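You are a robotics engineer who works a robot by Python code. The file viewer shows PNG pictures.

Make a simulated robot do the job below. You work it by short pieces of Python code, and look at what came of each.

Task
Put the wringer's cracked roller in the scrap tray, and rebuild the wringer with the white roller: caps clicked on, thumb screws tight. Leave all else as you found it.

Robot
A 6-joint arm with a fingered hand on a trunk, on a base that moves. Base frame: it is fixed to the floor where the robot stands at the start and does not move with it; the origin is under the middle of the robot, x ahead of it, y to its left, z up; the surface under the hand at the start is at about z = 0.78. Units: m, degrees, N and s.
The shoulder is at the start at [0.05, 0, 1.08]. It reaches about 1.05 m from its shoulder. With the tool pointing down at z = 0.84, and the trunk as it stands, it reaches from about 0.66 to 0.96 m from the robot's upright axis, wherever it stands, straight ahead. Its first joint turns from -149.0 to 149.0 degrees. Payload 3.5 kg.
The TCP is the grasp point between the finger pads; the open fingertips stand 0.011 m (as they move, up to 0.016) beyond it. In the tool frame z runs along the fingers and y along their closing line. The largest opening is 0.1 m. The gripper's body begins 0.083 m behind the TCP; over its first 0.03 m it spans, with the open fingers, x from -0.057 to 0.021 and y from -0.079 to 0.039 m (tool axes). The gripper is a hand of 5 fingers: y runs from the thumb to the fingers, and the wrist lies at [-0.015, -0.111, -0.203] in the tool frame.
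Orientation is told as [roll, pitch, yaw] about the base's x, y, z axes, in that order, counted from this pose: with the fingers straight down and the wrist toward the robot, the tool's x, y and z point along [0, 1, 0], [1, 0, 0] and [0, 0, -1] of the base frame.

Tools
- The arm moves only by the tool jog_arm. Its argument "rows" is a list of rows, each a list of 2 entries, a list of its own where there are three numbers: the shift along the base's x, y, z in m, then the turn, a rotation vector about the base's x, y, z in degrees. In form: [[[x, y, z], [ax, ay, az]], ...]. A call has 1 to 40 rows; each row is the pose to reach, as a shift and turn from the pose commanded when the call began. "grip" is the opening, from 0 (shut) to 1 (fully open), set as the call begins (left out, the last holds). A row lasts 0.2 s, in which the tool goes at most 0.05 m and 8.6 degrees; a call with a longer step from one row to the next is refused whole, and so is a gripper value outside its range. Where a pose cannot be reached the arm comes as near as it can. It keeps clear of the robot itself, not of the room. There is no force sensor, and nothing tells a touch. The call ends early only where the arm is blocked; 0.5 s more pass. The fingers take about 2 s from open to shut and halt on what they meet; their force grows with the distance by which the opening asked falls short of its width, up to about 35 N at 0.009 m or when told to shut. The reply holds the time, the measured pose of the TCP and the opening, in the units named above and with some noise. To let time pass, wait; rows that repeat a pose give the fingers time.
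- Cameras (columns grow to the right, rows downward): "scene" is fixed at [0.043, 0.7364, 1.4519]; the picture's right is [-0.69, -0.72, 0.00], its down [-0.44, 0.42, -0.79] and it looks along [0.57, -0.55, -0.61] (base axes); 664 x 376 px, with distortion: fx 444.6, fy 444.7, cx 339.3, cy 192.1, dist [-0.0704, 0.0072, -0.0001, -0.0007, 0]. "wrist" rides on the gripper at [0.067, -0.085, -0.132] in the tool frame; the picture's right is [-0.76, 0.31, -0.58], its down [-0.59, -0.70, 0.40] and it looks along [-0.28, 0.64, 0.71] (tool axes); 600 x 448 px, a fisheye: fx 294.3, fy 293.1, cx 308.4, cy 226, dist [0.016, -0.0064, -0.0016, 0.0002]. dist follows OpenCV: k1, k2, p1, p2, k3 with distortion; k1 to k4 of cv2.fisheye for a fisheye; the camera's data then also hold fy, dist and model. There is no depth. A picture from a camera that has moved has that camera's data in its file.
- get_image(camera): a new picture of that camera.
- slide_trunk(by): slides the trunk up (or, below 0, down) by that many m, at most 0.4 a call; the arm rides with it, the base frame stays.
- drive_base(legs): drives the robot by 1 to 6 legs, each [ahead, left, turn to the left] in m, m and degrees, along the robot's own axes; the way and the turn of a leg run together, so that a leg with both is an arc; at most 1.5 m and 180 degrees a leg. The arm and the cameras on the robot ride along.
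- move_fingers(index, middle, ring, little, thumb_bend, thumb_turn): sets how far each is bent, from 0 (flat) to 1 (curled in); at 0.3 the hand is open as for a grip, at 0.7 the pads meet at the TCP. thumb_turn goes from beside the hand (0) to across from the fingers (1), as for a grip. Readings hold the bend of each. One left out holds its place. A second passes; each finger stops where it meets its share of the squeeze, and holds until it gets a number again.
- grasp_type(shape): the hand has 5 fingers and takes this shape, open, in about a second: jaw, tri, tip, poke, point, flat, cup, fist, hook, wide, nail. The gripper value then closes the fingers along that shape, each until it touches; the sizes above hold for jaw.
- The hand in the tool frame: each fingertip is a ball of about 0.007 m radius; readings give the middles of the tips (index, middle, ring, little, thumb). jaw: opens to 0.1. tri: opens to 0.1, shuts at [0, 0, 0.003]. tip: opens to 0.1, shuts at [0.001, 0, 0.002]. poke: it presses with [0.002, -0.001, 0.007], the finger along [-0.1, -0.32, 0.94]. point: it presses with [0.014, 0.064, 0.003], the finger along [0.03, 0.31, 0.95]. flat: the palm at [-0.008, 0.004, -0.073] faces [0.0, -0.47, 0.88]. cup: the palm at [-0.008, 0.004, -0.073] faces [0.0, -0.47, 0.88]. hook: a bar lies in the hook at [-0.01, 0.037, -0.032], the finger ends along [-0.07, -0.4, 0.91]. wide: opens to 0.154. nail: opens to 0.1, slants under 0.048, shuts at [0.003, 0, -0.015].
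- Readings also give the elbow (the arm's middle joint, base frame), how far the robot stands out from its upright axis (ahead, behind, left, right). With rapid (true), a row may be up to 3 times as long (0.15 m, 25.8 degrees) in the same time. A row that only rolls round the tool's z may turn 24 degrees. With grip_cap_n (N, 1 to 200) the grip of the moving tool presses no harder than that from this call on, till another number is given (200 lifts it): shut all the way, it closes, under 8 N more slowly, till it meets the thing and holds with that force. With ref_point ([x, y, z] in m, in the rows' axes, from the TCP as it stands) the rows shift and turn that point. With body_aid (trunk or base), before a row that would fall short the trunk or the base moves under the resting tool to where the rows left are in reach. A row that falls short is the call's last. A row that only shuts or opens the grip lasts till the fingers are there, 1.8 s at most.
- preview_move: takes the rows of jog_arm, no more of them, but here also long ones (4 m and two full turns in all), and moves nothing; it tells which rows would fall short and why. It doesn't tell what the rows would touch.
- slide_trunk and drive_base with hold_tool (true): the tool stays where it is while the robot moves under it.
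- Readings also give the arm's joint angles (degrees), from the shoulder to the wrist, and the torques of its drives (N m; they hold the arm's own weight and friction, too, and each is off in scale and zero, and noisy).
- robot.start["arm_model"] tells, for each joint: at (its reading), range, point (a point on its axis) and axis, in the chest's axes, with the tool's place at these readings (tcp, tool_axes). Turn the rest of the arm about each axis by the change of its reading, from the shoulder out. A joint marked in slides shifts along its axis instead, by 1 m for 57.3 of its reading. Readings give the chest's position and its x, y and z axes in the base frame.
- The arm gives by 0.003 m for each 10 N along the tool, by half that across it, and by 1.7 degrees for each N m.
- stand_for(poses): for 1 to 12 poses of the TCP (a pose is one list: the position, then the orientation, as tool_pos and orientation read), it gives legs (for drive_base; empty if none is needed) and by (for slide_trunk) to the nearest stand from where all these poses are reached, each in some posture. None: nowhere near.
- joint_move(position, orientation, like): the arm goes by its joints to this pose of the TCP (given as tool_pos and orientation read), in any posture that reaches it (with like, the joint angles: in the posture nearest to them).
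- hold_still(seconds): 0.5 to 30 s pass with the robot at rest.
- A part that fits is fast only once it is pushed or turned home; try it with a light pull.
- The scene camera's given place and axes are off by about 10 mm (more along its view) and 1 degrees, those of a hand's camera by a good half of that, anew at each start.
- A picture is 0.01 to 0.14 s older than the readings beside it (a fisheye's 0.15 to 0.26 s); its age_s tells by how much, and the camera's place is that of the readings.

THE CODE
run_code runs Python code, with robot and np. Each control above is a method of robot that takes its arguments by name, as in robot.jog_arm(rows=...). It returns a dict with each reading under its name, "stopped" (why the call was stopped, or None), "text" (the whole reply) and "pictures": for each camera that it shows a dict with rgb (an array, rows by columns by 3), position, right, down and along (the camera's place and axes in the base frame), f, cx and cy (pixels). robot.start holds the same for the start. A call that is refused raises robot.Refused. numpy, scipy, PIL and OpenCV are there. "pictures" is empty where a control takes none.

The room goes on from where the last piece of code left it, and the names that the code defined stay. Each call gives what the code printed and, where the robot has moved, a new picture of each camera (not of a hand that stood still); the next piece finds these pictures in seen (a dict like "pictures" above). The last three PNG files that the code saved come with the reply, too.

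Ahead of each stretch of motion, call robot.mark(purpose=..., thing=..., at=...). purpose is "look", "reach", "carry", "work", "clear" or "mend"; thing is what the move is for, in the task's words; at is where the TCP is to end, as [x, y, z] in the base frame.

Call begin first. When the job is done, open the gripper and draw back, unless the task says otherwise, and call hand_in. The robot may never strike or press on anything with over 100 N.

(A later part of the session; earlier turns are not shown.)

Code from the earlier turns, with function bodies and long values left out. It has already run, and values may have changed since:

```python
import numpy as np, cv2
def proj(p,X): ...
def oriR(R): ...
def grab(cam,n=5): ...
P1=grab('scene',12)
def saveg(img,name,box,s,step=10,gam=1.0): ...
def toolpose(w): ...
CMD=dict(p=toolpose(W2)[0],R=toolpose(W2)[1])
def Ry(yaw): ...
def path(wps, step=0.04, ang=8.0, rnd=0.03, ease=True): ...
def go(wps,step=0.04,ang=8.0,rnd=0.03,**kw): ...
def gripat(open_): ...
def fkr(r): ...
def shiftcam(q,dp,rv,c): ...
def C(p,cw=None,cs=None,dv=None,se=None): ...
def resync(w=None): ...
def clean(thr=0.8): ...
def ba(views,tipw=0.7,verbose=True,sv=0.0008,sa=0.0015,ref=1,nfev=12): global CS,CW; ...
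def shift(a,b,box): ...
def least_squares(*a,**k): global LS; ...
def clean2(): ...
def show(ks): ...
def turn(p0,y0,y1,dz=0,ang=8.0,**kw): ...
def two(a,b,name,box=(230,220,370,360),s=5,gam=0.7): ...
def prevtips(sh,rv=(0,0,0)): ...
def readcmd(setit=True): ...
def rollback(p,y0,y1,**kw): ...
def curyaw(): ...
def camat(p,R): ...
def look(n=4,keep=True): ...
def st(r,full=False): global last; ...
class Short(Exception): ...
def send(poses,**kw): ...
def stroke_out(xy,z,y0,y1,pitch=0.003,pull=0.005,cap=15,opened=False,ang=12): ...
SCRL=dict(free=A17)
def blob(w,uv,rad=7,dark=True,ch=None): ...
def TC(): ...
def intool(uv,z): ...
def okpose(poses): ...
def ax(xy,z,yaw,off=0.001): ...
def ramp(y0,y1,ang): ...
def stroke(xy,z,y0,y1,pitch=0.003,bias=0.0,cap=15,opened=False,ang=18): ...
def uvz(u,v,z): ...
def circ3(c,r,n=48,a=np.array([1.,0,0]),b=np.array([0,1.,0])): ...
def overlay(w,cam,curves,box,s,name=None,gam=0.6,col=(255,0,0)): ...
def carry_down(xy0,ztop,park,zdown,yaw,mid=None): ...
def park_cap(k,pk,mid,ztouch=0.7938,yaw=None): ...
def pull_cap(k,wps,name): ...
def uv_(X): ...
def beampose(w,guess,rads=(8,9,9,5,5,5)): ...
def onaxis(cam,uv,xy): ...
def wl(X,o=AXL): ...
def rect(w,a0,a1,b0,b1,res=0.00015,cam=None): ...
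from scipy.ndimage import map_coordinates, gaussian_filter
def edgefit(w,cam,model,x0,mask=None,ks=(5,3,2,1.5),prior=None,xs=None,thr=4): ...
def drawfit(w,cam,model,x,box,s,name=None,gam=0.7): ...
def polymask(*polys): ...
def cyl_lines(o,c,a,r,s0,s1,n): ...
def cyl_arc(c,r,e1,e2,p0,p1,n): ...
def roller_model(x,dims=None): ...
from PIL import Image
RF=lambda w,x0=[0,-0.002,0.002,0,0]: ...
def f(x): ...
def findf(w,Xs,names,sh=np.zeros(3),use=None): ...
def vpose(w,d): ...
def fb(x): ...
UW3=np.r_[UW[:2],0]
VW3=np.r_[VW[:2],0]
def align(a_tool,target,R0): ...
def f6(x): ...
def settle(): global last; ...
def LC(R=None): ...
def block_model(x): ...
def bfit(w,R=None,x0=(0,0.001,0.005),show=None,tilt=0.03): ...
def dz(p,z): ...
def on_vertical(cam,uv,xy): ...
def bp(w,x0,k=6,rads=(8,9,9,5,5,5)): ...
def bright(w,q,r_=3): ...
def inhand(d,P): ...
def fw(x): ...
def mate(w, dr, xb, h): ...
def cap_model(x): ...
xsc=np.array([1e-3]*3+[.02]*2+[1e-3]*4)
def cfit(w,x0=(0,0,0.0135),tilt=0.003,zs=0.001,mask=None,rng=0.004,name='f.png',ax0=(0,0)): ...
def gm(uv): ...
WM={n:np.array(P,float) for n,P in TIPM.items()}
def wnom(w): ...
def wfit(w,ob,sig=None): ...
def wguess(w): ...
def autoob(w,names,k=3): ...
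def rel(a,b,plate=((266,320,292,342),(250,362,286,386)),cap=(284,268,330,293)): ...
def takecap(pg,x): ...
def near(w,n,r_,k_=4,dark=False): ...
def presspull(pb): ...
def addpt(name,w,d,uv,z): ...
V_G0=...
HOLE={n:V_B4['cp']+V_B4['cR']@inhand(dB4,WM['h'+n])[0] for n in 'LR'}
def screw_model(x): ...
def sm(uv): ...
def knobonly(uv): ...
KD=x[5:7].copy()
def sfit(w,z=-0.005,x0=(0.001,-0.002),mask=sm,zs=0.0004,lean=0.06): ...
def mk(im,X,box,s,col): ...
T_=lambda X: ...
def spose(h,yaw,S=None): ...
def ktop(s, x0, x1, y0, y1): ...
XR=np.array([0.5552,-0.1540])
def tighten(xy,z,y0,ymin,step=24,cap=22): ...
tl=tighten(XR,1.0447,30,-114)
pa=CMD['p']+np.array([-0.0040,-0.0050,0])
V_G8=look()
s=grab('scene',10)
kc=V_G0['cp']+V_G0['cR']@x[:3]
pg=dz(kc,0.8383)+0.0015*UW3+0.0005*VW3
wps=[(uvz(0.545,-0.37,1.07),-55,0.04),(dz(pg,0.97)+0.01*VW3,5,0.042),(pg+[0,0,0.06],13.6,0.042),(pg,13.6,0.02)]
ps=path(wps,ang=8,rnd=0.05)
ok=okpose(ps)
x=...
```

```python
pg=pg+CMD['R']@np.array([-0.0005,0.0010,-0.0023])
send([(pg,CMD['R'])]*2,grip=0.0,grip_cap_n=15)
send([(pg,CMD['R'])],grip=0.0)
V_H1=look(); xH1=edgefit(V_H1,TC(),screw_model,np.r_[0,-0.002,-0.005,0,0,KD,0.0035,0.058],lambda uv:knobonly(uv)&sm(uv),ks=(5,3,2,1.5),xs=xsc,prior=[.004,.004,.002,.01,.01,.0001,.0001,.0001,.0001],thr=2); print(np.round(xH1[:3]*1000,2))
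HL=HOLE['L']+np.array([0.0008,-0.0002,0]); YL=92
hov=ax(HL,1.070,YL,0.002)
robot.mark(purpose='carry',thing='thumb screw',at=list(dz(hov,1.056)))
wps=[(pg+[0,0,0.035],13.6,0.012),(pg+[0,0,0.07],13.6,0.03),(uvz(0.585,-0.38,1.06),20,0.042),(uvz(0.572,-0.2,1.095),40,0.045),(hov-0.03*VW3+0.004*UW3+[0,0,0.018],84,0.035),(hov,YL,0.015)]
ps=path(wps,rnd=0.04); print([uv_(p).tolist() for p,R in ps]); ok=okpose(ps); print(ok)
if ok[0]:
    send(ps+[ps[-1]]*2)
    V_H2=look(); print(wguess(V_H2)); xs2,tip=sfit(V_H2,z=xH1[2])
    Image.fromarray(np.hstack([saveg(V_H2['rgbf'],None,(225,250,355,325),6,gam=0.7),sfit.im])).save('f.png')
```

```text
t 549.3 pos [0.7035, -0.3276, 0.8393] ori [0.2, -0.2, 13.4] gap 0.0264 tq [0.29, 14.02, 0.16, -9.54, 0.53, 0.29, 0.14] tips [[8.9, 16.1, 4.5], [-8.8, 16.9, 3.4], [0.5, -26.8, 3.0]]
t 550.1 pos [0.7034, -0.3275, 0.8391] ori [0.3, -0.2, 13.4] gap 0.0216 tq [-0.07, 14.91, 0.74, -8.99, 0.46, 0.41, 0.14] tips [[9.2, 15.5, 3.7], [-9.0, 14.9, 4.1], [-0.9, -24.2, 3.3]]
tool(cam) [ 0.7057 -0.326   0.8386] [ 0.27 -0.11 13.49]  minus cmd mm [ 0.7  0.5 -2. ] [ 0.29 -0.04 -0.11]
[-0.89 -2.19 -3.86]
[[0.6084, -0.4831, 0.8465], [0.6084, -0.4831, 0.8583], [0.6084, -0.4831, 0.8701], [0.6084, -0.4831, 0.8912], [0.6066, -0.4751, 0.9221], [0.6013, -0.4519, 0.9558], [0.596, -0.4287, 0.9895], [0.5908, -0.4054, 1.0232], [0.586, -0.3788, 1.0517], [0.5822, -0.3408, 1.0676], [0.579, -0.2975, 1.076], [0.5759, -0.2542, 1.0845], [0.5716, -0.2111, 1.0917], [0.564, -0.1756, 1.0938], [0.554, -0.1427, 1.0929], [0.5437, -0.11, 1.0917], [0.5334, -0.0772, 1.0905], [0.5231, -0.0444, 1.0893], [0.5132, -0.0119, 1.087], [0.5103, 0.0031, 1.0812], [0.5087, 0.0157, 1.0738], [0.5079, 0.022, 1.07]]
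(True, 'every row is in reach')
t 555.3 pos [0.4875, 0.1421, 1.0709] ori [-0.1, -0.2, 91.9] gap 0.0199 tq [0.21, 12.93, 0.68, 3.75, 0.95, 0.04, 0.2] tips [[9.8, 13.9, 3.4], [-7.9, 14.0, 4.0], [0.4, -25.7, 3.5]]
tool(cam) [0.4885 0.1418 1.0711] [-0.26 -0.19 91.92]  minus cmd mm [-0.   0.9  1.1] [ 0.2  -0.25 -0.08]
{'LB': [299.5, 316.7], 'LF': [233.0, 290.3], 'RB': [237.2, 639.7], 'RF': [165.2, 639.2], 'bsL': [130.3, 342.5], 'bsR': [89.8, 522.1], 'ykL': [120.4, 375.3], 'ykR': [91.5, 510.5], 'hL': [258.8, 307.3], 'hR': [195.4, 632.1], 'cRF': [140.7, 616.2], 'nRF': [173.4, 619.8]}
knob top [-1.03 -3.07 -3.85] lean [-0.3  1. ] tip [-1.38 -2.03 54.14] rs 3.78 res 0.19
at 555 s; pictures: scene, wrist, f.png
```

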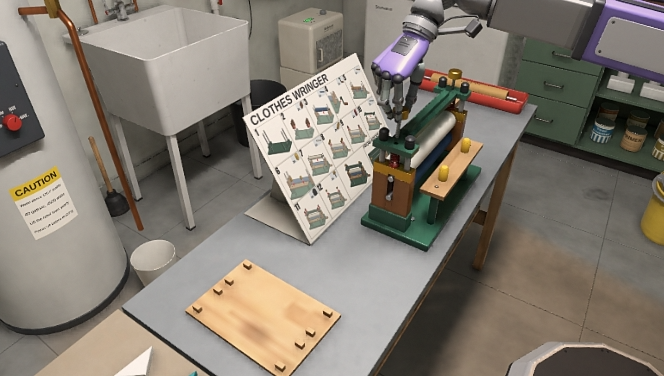

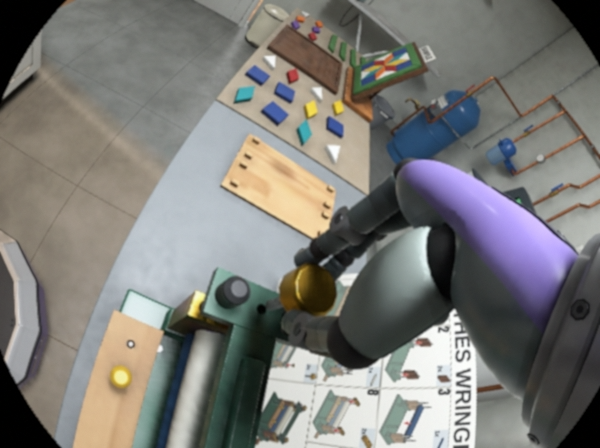

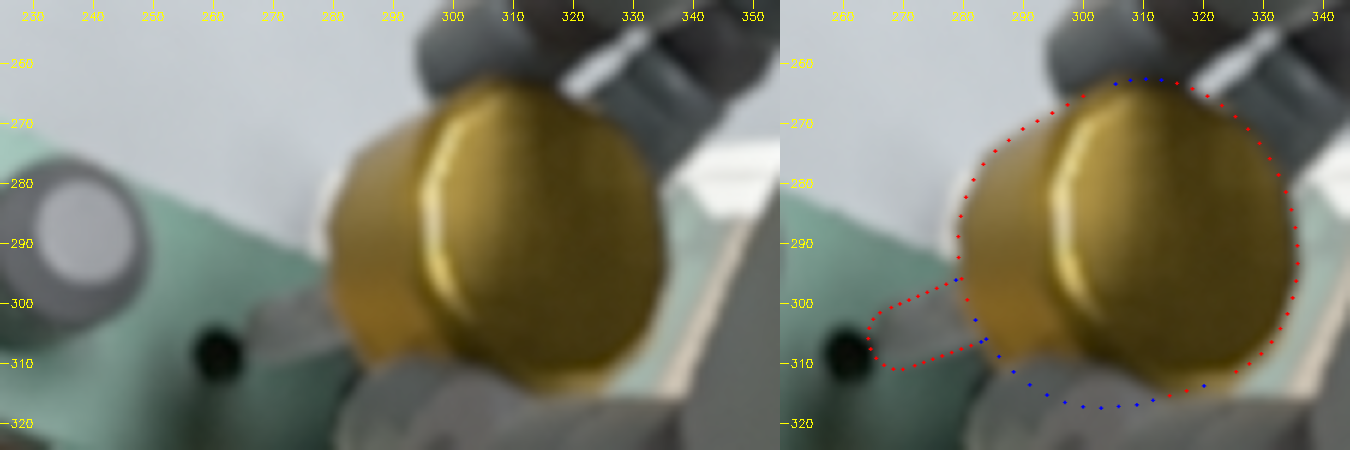

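```python
ob={'hL':blob(V_H2,(260.8,308.6),6)[0],'bsL':near(V_H2,'bsL',3),'ykL':near(V_H2,'ykL',9)}; print(ob)
d=wfit(V_H2,ob); hole=inhand(d,WM['hL'])[0]; print('hole in tool',np.round(hole*1000,2))
for z_ in (0.066,0.067,0.068): print(np.round(intool(ob['hL'],z_)*1000,2))
sG=grab('scene',12); cs=C(sG); box=(370,100,425,160)
im=saveg(sG['rgbf'],None,box,14,step=5,gam=0.7); im2=im.copy(); w=V_H2
for n in ('LB','LF'): mk(im2,T_(inhand(d,WM[n]+[0,0,-0.009])[0]),box,14,(0,255,255))
mk(im2,T_(hole),box,14,(0,255,0))
for L,col in ((51,(255,255,0)),(53,(255,0,0)),(55,(255,0,255))):
    mk(im2,T_(intool(proj(TC(),tip[None])[0],L/1000)),box,14,col)
Image.fromarray(np.hstack([im,im2])).save('f.png')
Image.fromarray(saveg(V_H2['rgbf'],None,(250,285,300,325),16,gam=0.6)).save('g.png')
```

```text
{'hL': array([260.9119, 309.4367]), 'bsL': array([130.3709, 343.5118]), 'ykL': array([120.5886, 376.6086])}
wringer res px [-0.  -0.1  0.2  0.  -0.1  0.1] rot [ 0.08  0.19 79.55]
hole in tool [-0.56 -3.17 64.69]
[-1.08 -2.64 66.  ]
[-1.43 -2.22 67.  ]
[-1.78 -1.79 68.  ]
at 555 s; pictures: f.png, g.png
```

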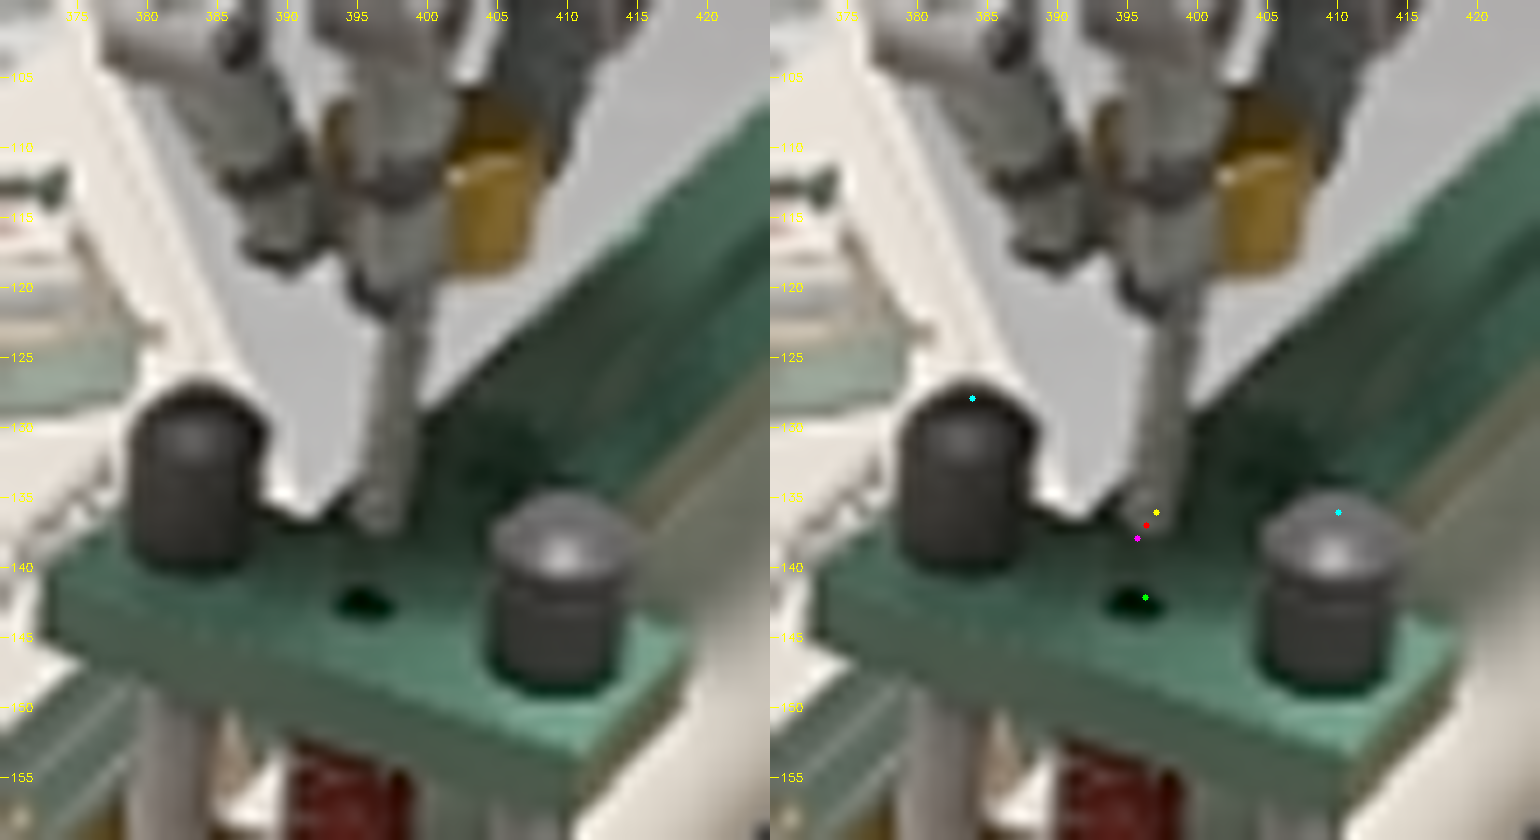

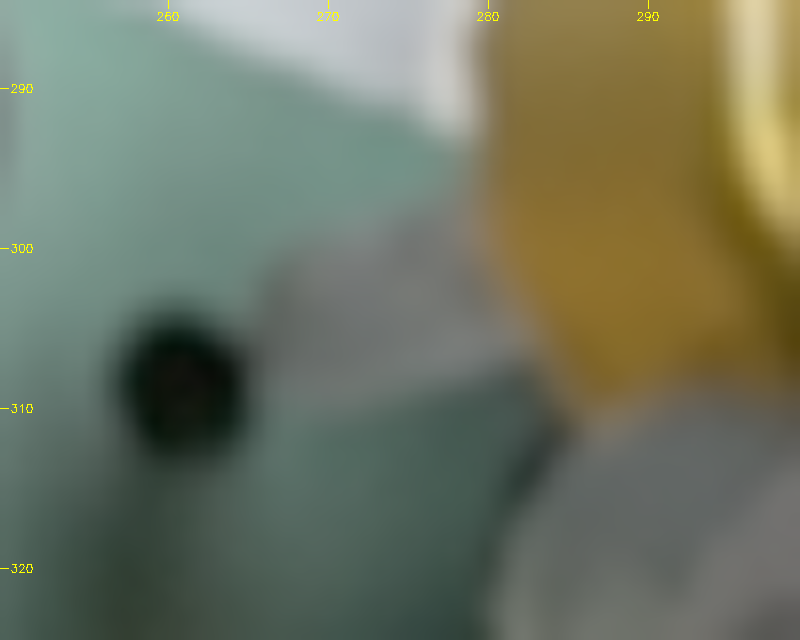

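```python
tip=intool((269.2,305.1),0.053); hole=intool((260.8,308.8),0.0666); print(tip*1000,hole*1000)
SC_={'tip':tip.copy(),'R0':align(np.array([-0.011,0.023,1.]),np.array([0,0,-1.]),Ry(YL)),'y0':YL,'hole':T_(hole)}
print(oriR(SC_['R0']),SC_['hole'])
ps=[spose(h,YL) for h in (0.010,0.006,0.003,0.002,0.002,0.002)]
ok=okpose(ps+[spose(-0.003,YL)]+[spose(-0.003-0.0015*f_,YL-172*f_) for f_ in np.linspace(0.1,1,10)]); print(ok)
if okpose(ps)[0]:
    send(ps)
    V_H3=look()
    Image.fromarray(np.hstack([saveg(w['rgbf'],None,(225,265,305,335),10,gam=0.6) for w in (V_H2,V_H3)])).save('f.png')
    print(shift(V_H2,V_H3,(284,268,335,300)))
```

```text
[-0.8915 -1.7701 53.    ] [-0.9933 -1.9817 66.6   ]
[ 0.6302  1.3175 92.0072] [0.4896 0.1389 1.0034]
(True, 'every row is in reach')
t 556.6 pos [0.4886, 0.1428, 1.0572] ori [0.6, 1.2, 91.9] gap 0.0199 tq [1.19, 13.02, 1.41, 3.29, 0.96, -0.06, 0.2] tips [[9.8, 13.9, 3.4], [-7.9, 14.0, 4.0], [0.4, -25.7, 3.5]]
tool(cam) [0.4881 0.1427 1.0583] [ 0.59  1.19 91.97]  minus cmd mm [-1.1  0.9 -0.1] [ 0.13 -0.04 -0.03]
(array([ 0.09, -0.16], dtype=float32), 0.988)
at 557 s; pictures: scene, wrist, f.png
```

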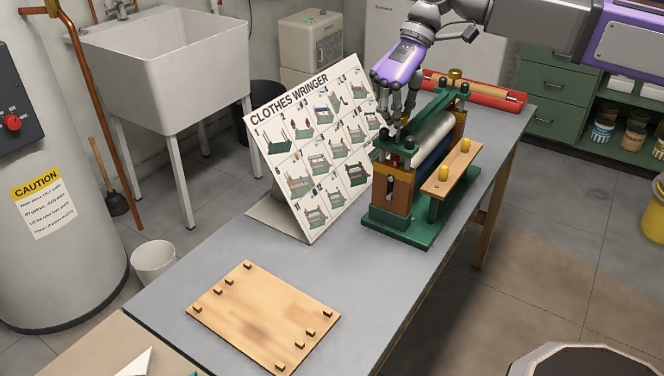

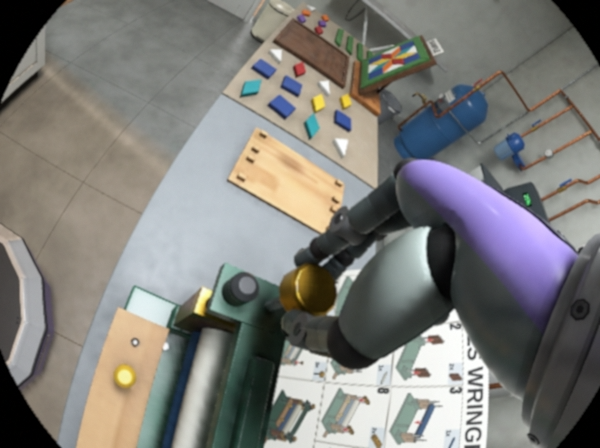

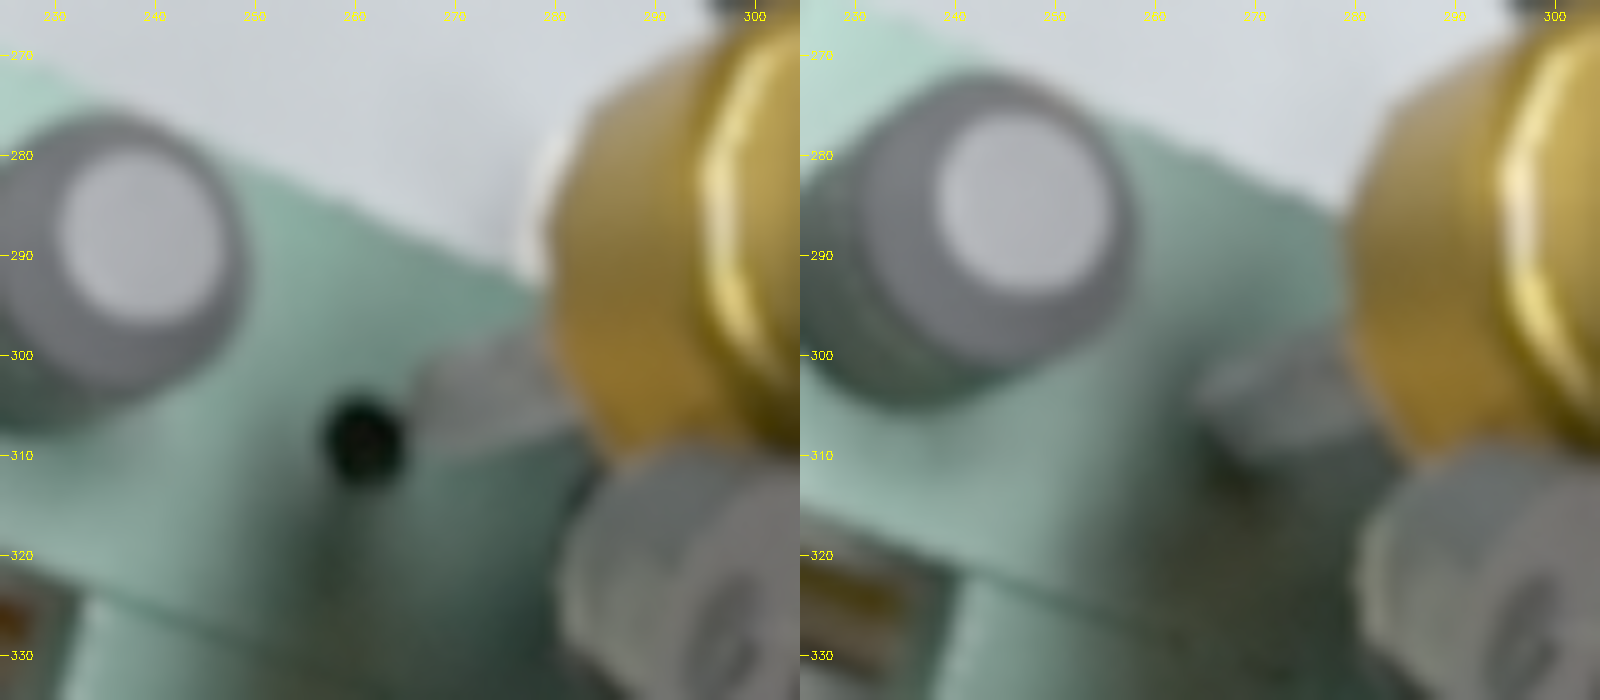

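```python
r=send([spose(h,YL) for h in (0.0008,-0.0005,-0.0018,-0.0018)])
V_H4=look()
Image.fromarray(np.hstack([saveg(w['rgbf'],None,(225,265,305,335),8,gam=0.6) for w in (V_H3,V_H4)])).save('g.png')
print(shift(V_H3,V_H4,(226,268,260,305)),shift(V_H3,V_H4,(284,268,335,300)))
robot.mark(purpose='work',thing='thumb screw',at=list(ax(HL,1.0445,-80)))
h0=SC_['hole'].copy(); h1=np.array([0.4886,0.1390,h0[2]])
ps=[]
for f_ in ramp(YL,-80,14):
    S=dict(SC_); S['hole']=h0+(h1-h0)*min(1,f_*2); ps.append(spose(-0.0018-0.0007*min(1,f_*3)-0.0015*f_,YL-(YL+80)*f_,S))
ok=okpose(ps); print(ok)
if ok[0]:
    SC_['hole']=h1
    send(ps+[ps[-1]])
    V_H5=look(); xs5,tip5=sfit(V_H5)
    sH5=grab('scene',8)
    Image.fromarray(np.hstack([saveg(V_H5['rgbf'],None,(225,245,345,345),7.2,gam=0.7),saveg(sH5['rgbf'],None,(370,100,425,160),12,step=5,gam=0.8)])).save('f.png')
```

```text
t 557.5 pos [0.4901, 0.1416, 1.0556] ori [0.6, 1.3, 91.9] gap 0.02 tq [0.01, 10.71, 1.54, 1.93, 0.57, 0.01, 0.14] tips [[9.8, 13.9, 3.4], [-8.3, 14.4, 3.9], [0.5, -23.2, 2.8]]
tool(cam) [0.489  0.1433 1.0546] [ 0.49  1.32 92.01]  minus cmd mm [-0.2  1.4  0.1] [-0.   -0.14  0.  ]
(array([ 0.22, -1.32], dtype=float32), 0.97) (array([ 0.6 , -1.22], dtype=float32), 0.984)
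(True, 'every row is in reach')
t 560.8 pos [0.489, 0.1365, 1.0546] ori [0.7, 0.9, -79.8] gap 0.0201 tq [-0.1, 11.14, 1.34, 3.05, 0.05, -0.2, 0.07] tips [[9.1, 15.8, 4.0], [-9.2, 15.3, 4.1], [0.7, -23.9, 3.1]]
tool(cam) [0.4895 0.1352 1.0529] [  0.71   0.87 -79.88]  minus cmd mm [ 0.1 -0.9  0.6] [-0.43 -0.16  0.11]
knob top [-0.2  -3.56 -5.09] lean [-2.   1.8] tip [-2.27 -1.71 52.84] rs 4.22 res 0.24
at 561 s; pictures: scene, wrist, g.png, f.png
```

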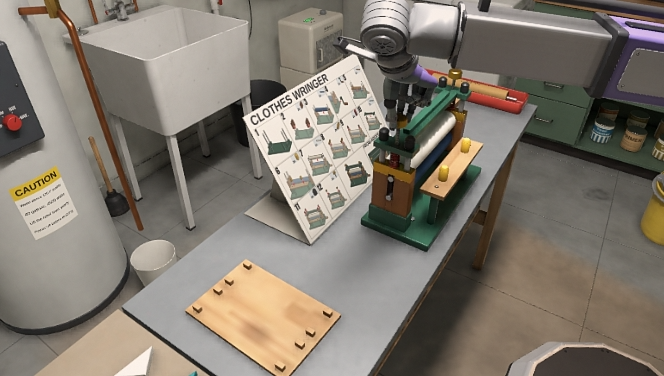

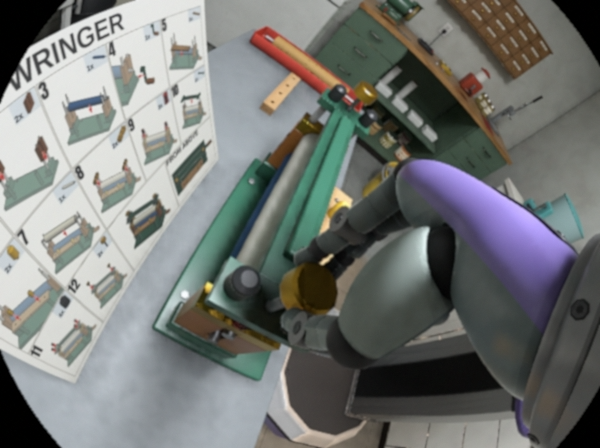

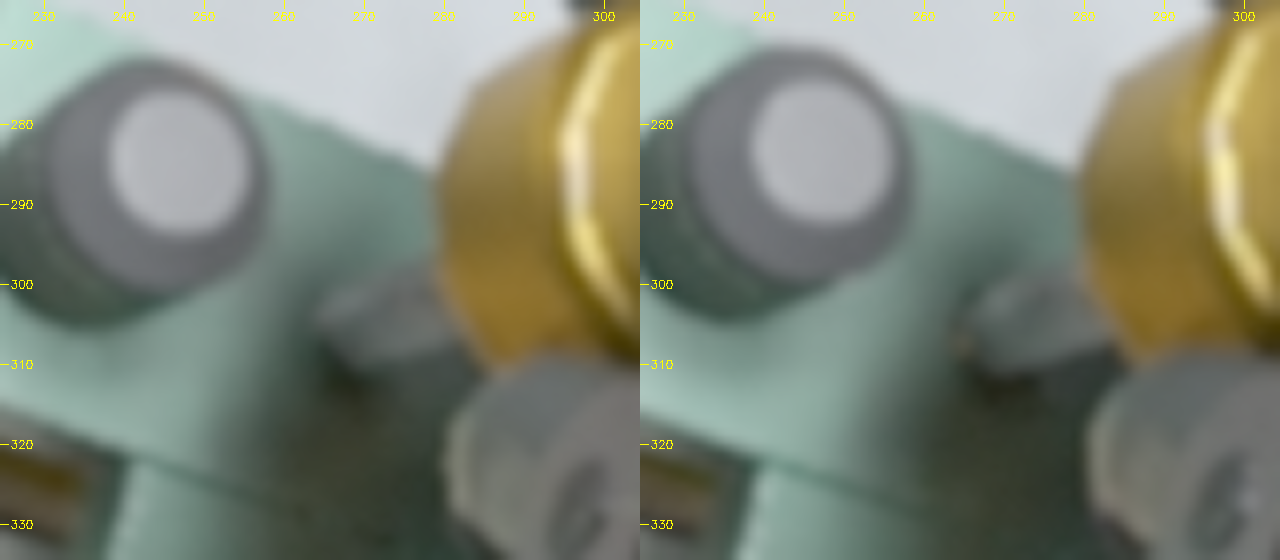

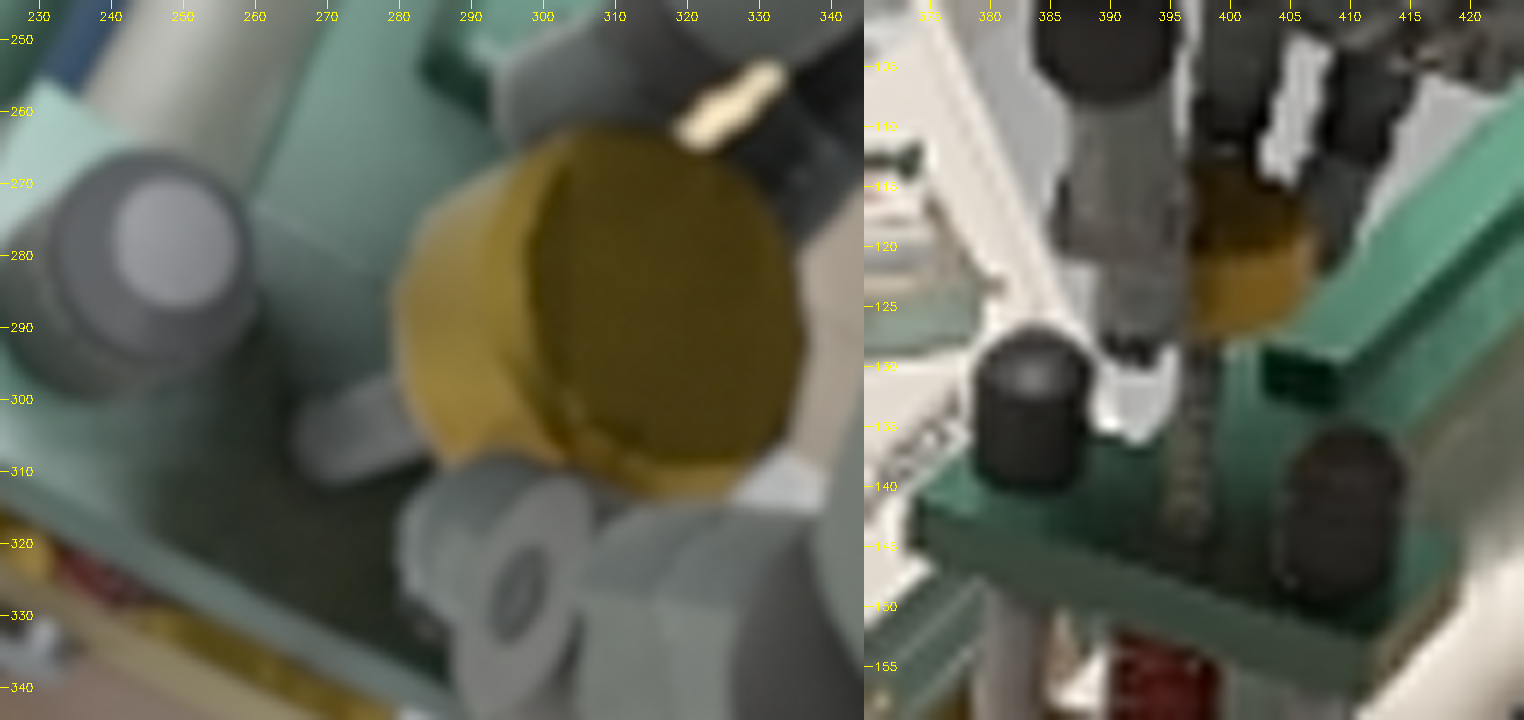

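```python
r=send([spose(h,-80) for h in (-0.0025,-0.0005,0.0005,0.0005,0.0005)])
V_H6=look(); sH6=grab('scene',8)
print(shift(sH5,sH6,(396,112,410,130)))
Image.fromarray(np.hstack([saveg(V_H6['rgbf'],None,(225,245,345,345),7.2,gam=0.7),saveg(sH6['rgbf'],None,(370,100,425,160),12,step=5,gam=0.6),saveg(P1['rgbf'],None,(380,100,415,160),12,step=5,gam=0.6)])).save('f.png')
```

```text
t 561.9 pos [0.4904, 0.1365, 1.0541] ori [0.6, 0.9, -79.9] gap 0.0206 tq [-0.43, 15.96, 1.13, 2.59, -0.84, -0.41, 0.23] tips [[9.1, 15.8, 4.0], [-10.2, 15.5, 4.3], [-0.1, -23.6, 2.9]]
tool(cam) [0.4902 0.1366 1.0545] [  0.59   0.94 -79.72]  minus cmd mm [ 0.8  0.5 -2.4] [-0.38 -0.02  0.27]
(array([-0.31, -0.03], dtype=float32), 0.94)
at 562 s; pictures: scene, wrist, f.png
```

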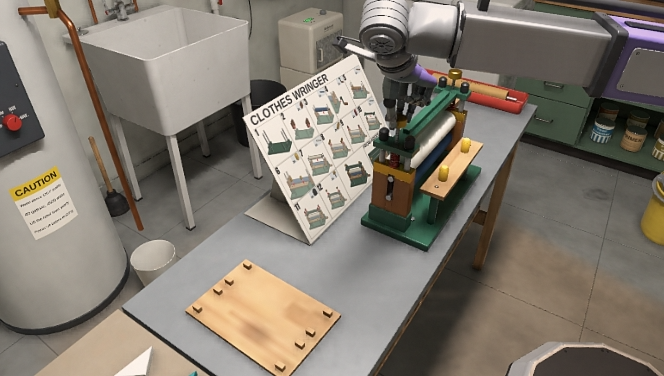

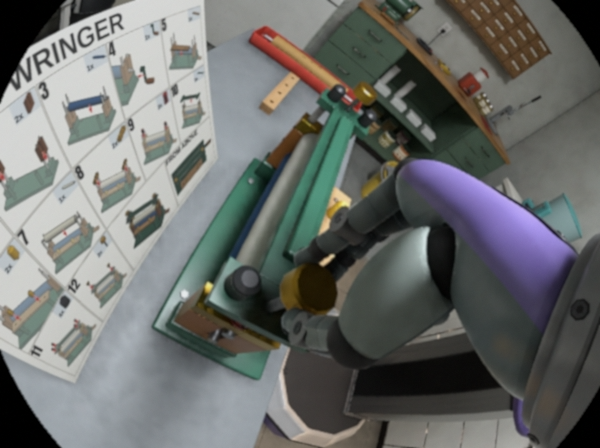

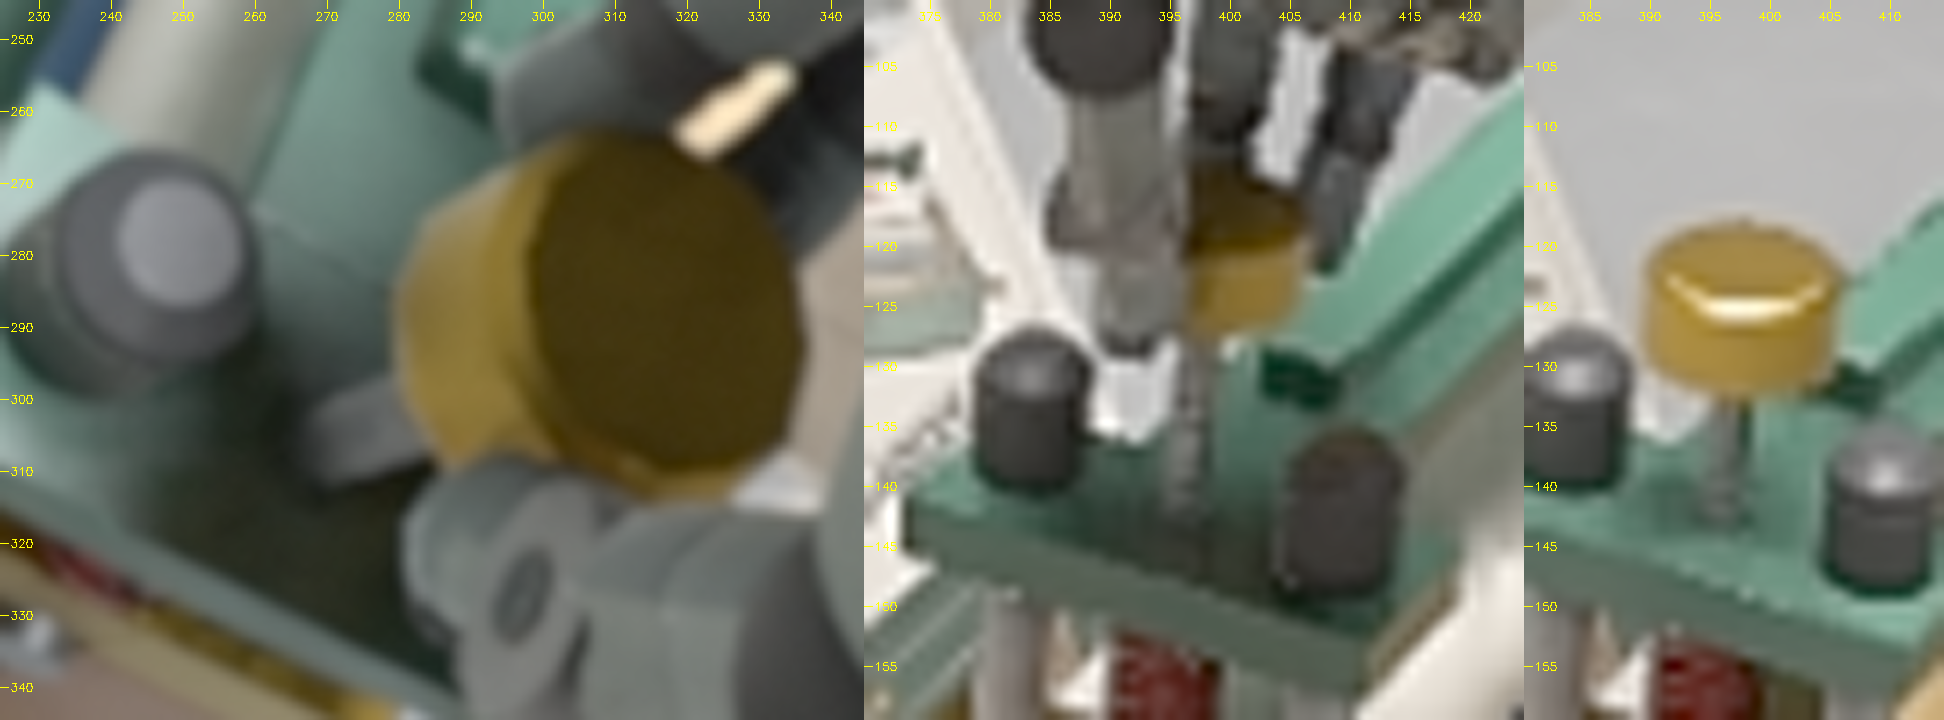

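```python
def kbot(s,x0=398,x1=401):
    g=s['rgbf'][122:140,x0:x1].mean(1); y_=g[:,0]-g[:,2]; top=y_[:3].max(); lo=y_[-3:].mean()
    i=np.max(np.where(y_>(y_.max()+lo)/2)[0]); return 122+i+(y_[i]-(y_.max()+lo)/2)/(y_[i]-y_[i+1])
print('ref',kbot(P1),'now',kbot(sH6))
XL=np.array([0.4886,0.1392]); z=1.055
test=[(ax(XL,z,y),Ry(y)) for y in np.linspace(-70,96,10)]+[(ax(XL,1.044,y),Ry(y)) for y in np.linspace(96,-80,11)]
ok=okpose(test); print(ok)
if ok[0]:
    for i in range(6):
        r=stroke(XL,z,96,-80,bias=-0.0003); z-=0.003*176/360
        s=grab('scene',6); print(i,'knob bottom row',round(kbot(s),2),'J7',r['joint torques'][-1])
        if abs(r['fingertips'][4][0]-r['tool_pos'][0])>0.05: break
    Image.fromarray(np.hstack([saveg(q['rgbf'],None,(370,100,425,160),12,step=5,gam=0.7) for q in (P1,s)])).save('f.png')
```

```text
ref 132.70533454418182 now 127.98487919569016
(True, 'every row is in reach')
t 564.6 pos [0.4873, 0.1401, 1.0547] ori [0.0, -0.1, 96.0] gap 0.0448 tq [0.58, 11.21, 1.39, 2.57, 0.94, -0.06, 0.17] tips [[8.2, 28.5, 3.6], [-9.0, 30.0, 4.4], [0.0, -31.2, 3.0]]
t 566.7 pos [0.4888, 0.1401, 1.0534] ori [0.2, -0.3, 96.0] gap 0.0246 tq [1.0, 13.32, 0.51, 2.97, 1.0, 0.11, 0.14] tips [[10.0, 17.6, 4.2], [-7.3, 19.3, 3.5], [1.9, -21.1, 3.0]]
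t 569.4 pos [0.4899, 0.1389, 1.0529] ori [0.2, -0.6, -80.1] gap 0.0238 tq [0.3, 13.18, 0.81, -2.28, -0.63, -1.09, 0.21] tips [[10.0, 17.6, 4.2], [-9.1, 19.2, 3.5], [-0.1, -20.8, 2.9]]
0 knob bottom row 128.52 J7 0.21
at 569 s; pictures: scene, wrist, f.png
```

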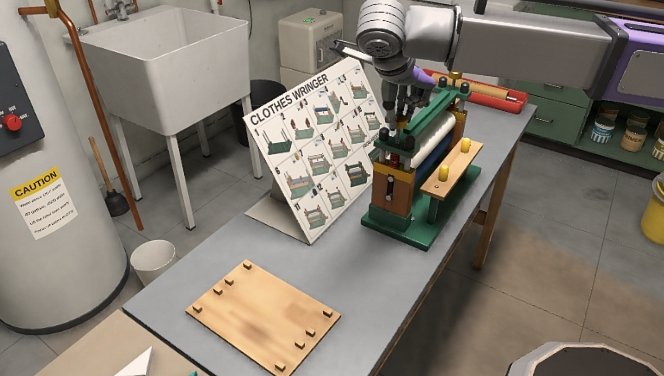

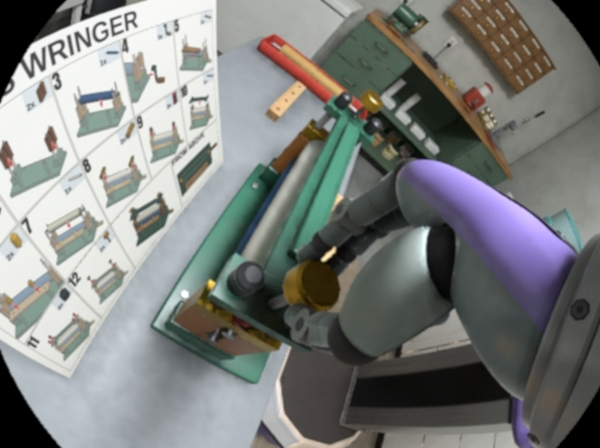

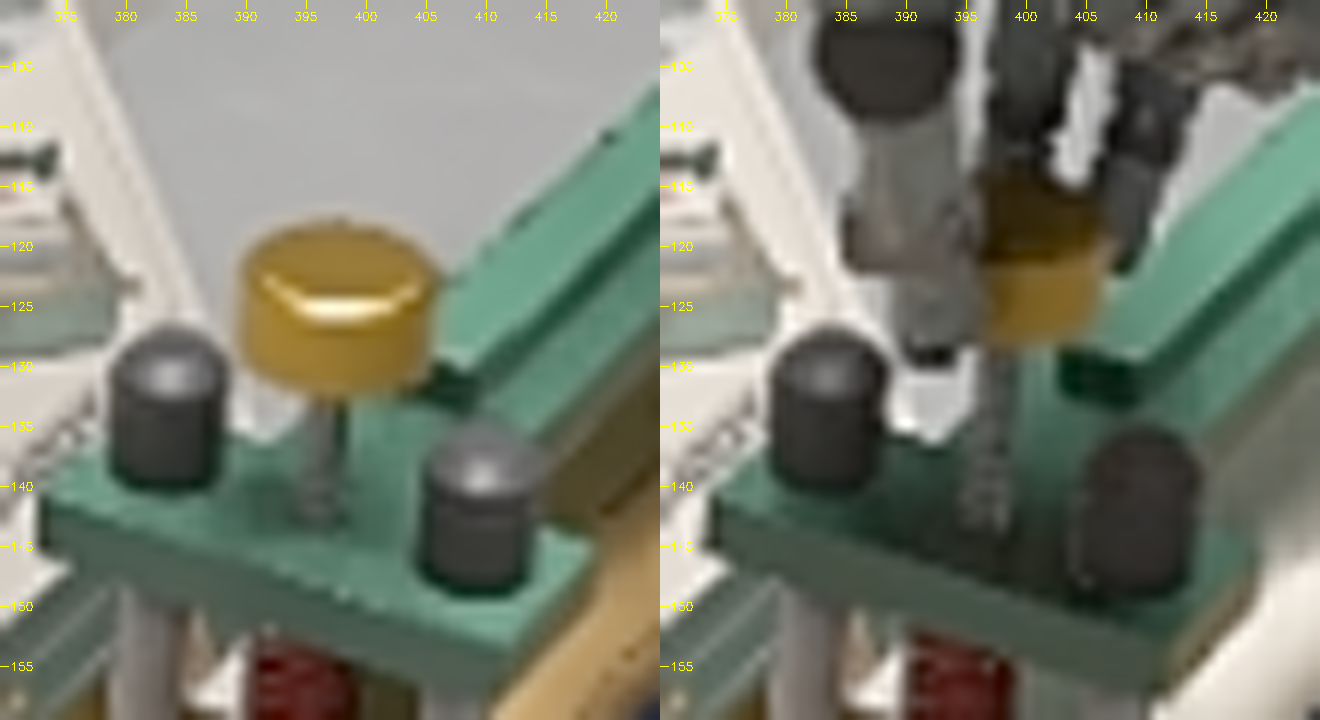

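```python
for i in range(5):
    r=stroke(XL,z,96,-80,bias=-0.0003); z-=0.003*176/360
    s=grab('scene',6); print(i,'knob bottom row',round(kbot(s),2),'J7',r['joint torques'][-1])
    if r['fingertips'][4][0]<-0.004: break
print(z)
Image.fromarray(np.hstack([saveg(q['rgbf'],None,(370,100,425,160),12,step=5,gam=0.7) for q in (P1,s)])).save('f.png')
```

```text
t 573.0 pos [0.4885, 0.1397, 1.0557] ori [-0.3, -0.1, 96.3] gap 0.0437 tq [0.7, 12.16, 1.03, 1.72, 1.0, -0.11, 0.18] tips [[9.9, 29.2, 4.0], [-8.9, 28.5, 4.0], [0.4, -30.1, 2.5]]
t 574.8 pos [0.4884, 0.1397, 1.0555] ori [0.0, -0.1, 96.1] gap 0.0233 tq [0.02, 12.18, 0.73, 3.25, 0.84, -0.09, 0.2] tips [[8.0, 17.5, 3.6], [-9.6, 17.6, 3.2], [-0.5, -23.7, 2.8]]
t 577.4 pos [0.4898, 0.1375, 1.0519] ori [0.4, -0.3, -79.7] gap 0.0226 tq [0.48, 11.24, 0.99, 1.43, 0.1, -0.25, 0.03] tips [[10.0, 17.0, 3.7], [-9.1, 17.6, 3.4], [-0.8, -22.3, 2.9]]
0 knob bottom row 129.49 J7 0.03
t 581.0 pos [0.4891, 0.1413, 1.052] ori [-0.5, -0.3, 96.1] gap 0.0447 tq [0.32, 12.31, 0.44, 2.19, 1.05, -0.11, 0.19] tips [[8.6, 29.6, 3.3], [-9.0, 28.7, 4.7], [0.4, -30.4, 2.8]]
t 583.2 pos [0.4887, 0.1413, 1.0517] ori [-0.1, -0.4, 96.0] gap 0.0235 tq [1.08, 11.53, 0.58, 0.18, 0.29, -0.36, 0.23] tips [[9.1, 16.2, 3.9], [-8.9, 16.2, 4.1], [0.0, -23.7, 3.1]]
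t 585.9 pos [0.4888, 0.1377, 1.0508] ori [0.1, -0.1, -80.0] gap 0.0221 tq [-0.36, 11.72, 0.82, 2.58, 0.09, -0.25, 0.06] tips [[10.1, 16.0, 4.1], [-8.9, 16.2, 4.1], [0.0, -23.7, 3.1]]
1 knob bottom row 130.0 J7 0.06
t 589.8 pos [0.4897, 0.1408, 1.0505] ori [-0.1, -0.4, 96.0] gap 0.0445 tq [-0.05, 11.27, 0.96, 2.03, 0.89, -0.06, 0.12] tips [[9.3, 29.6, 4.1], [-9.5, 28.1, 4.1], [-0.1, -29.9, 3.3]]
t 591.2 pos [0.4896, 0.1411, 1.0505] ori [-0.1, -0.4, 96.0] gap 0.0248 tq [1.12, 12.17, 1.12, 1.97, 0.9, 0.04, 0.03] tips [[9.2, 18.6, 3.3], [-8.8, 19.2, 4.2], [-0.2, -22.5, 3.4]]
t 593.8 pos [0.4893, 0.1382, 1.0495] ori [0.4, -0.2, -80.1] gap 0.0225 tq [1.45, 11.58, 0.74, -3.2, -0.7, -0.76, 0.1] tips [[7.9, 17.8, 3.6], [-9.6, 17.6, 3.9], [0.1, -21.8, 2.9]]
2 knob bottom row 130.57 J7 0.1
t 597.7 pos [0.4894, 0.1397, 1.049] ori [-0.1, -0.2, 96.1] gap 0.0438 tq [0.03, 11.47, 1.12, 2.9, 0.98, -0.09, 0.17] tips [[7.9, 28.3, 3.8], [-9.0, 29.4, 4.0], [-0.9, -29.2, 2.0]]
t 599.0 pos [0.4893, 0.1401, 1.0491] ori [0.0, -0.2, 96.1] gap 0.0254 tq [0.52, 11.88, 1.28, 1.32, 0.77, -0.12, 0.06] tips [[9.3, 17.7, 4.0], [-9.2, 18.6, 4.2], [0.0, -22.8, 3.1]]
t 601.8 pos [0.4873, 0.138, 1.0465] ori [0.1, -0.3, -80.0] gap 0.0245 tq [0.4, 13.02, 1.21, -0.85, -0.58, -0.84, 0.17] tips [[9.3, 17.7, 4.0], [-10.1, 17.0, 3.2], [0.0, -22.2, 3.9]]
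3 knob bottom row 131.34 J7 0.17
t 605.5 pos [0.4895, 0.139, 1.0479] ori [-0.1, -0.3, 95.9] gap 0.0445 tq [-0.34, 11.35, 1.02, 1.4, 1.03, 0.01, 0.15] tips [[9.0, 28.6, 3.2], [-9.1, 28.6, 4.5], [-0.5, -29.9, 3.0]]
t 608.0 pos [0.4892, 0.1393, 1.0477] ori [0.0, -0.3, 96.2] gap 0.0256 tq [-0.14, 12.45, 0.62, 2.18, 1.16, 0.04, 0.12] tips [[9.4, 17.5, 4.9], [-8.1, 18.0, 3.7], [0.7, -22.4, 3.6]]
t 610.8 pos [0.4888, 0.1383, 1.0455] ori [0.1, -0.4, -80.0] gap 0.0239 tq [-1.35, 13.11, 1.0, 3.28, -0.12, -0.54, 0.13] tips [[9.4, 17.5, 4.9], [-8.1, 18.0, 3.7], [0.3, -20.8, 2.6]]
4 knob bottom row 132.19 J7 0.13
1.0461999999999996
at 611 s; pictures: scene, wrist, f.png
```

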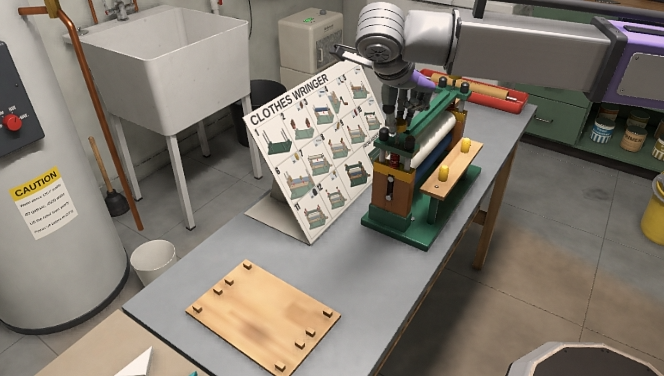

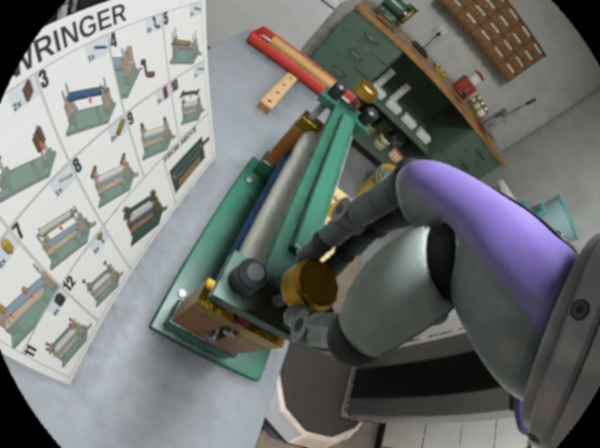

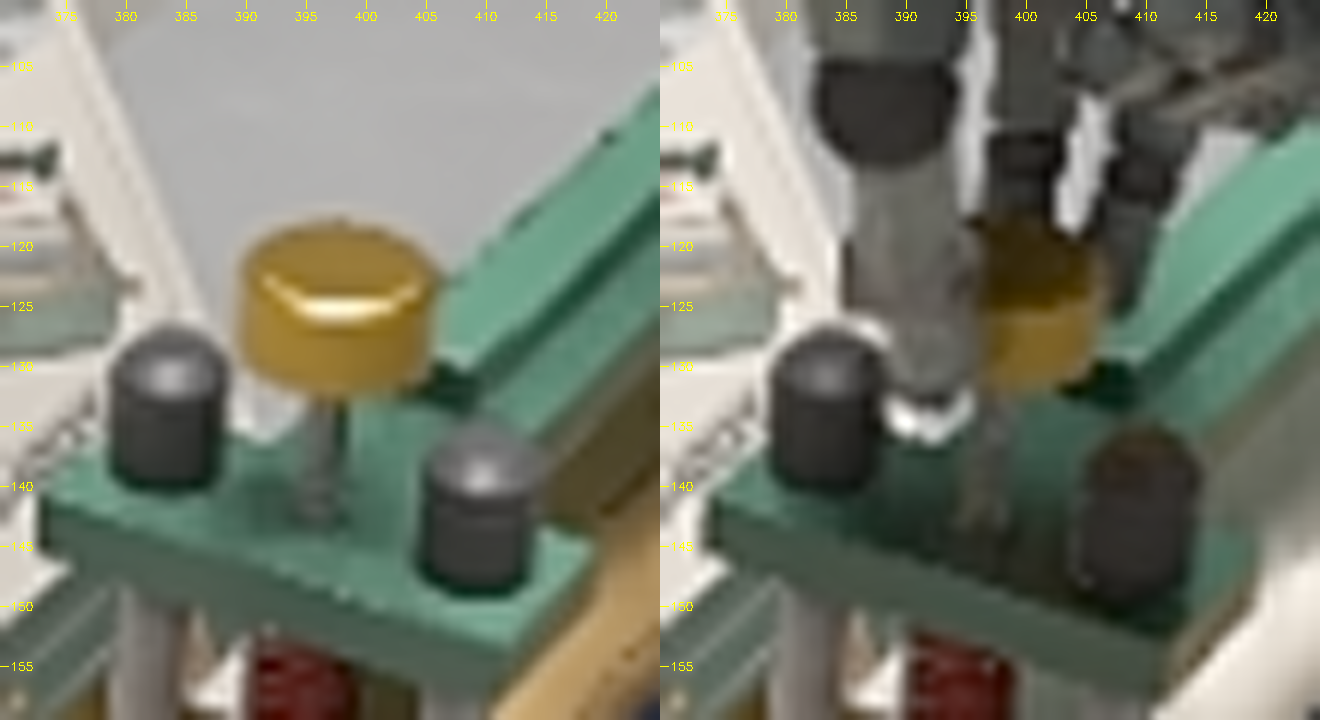

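```python
def polyphase(w,z=-0.005,x0=(0,-0.002),N=None,show=False):
    # outline of the knob's top face, mapped onto its plane
    img=gaussian_filter(255*(np.clip(w['rgbf'],0,255)/255)**0.6,(0.4,0.4,0))
    g=np.arange(-0.030,0.030,0.0002); X_,Y_=np.meshgrid(g,g)
    uv=proj(TC(),np.c_[X_.ravel(),Y_.ravel(),np.full(X_.size,z)])
    return np.stack([map_coordinates(img[...,c],[uv[:,1],uv[:,0]],order=3).reshape(X_.shape) for c in range(3)],-1)[::-1,::-1]
ims=[]
for a,b,c,w in tl:
    im=np.clip(polyphase(w),0,255).astype(np.uint8); im=np.ascontiguousarray(im)
    M=cv2.getRotationMatrix2D((150,150),a,1.0); ims.append(cv2.warpAffine(im,M,(300,300),flags=cv2.INTER_CUBIC))
im=np.ascontiguousarray(np.clip(polyphase(V_G8,z=0.0215),0,255).astype(np.uint8)); ims.append(cv2.warpAffine(im,cv2.getRotationMatrix2D((150,150),-114,1.0),(300,300),flags=cv2.INTER_CUBIC))
Image.fromarray(cv2.resize(np.vstack([np.hstack(ims[:4]),np.hstack(ims[4:])]),None,fx=1.5,fy=1.5,interpolation=cv2.INTER_CUBIC)).save('f.png')
```

```text
at 611 s; pictures: f.png
```

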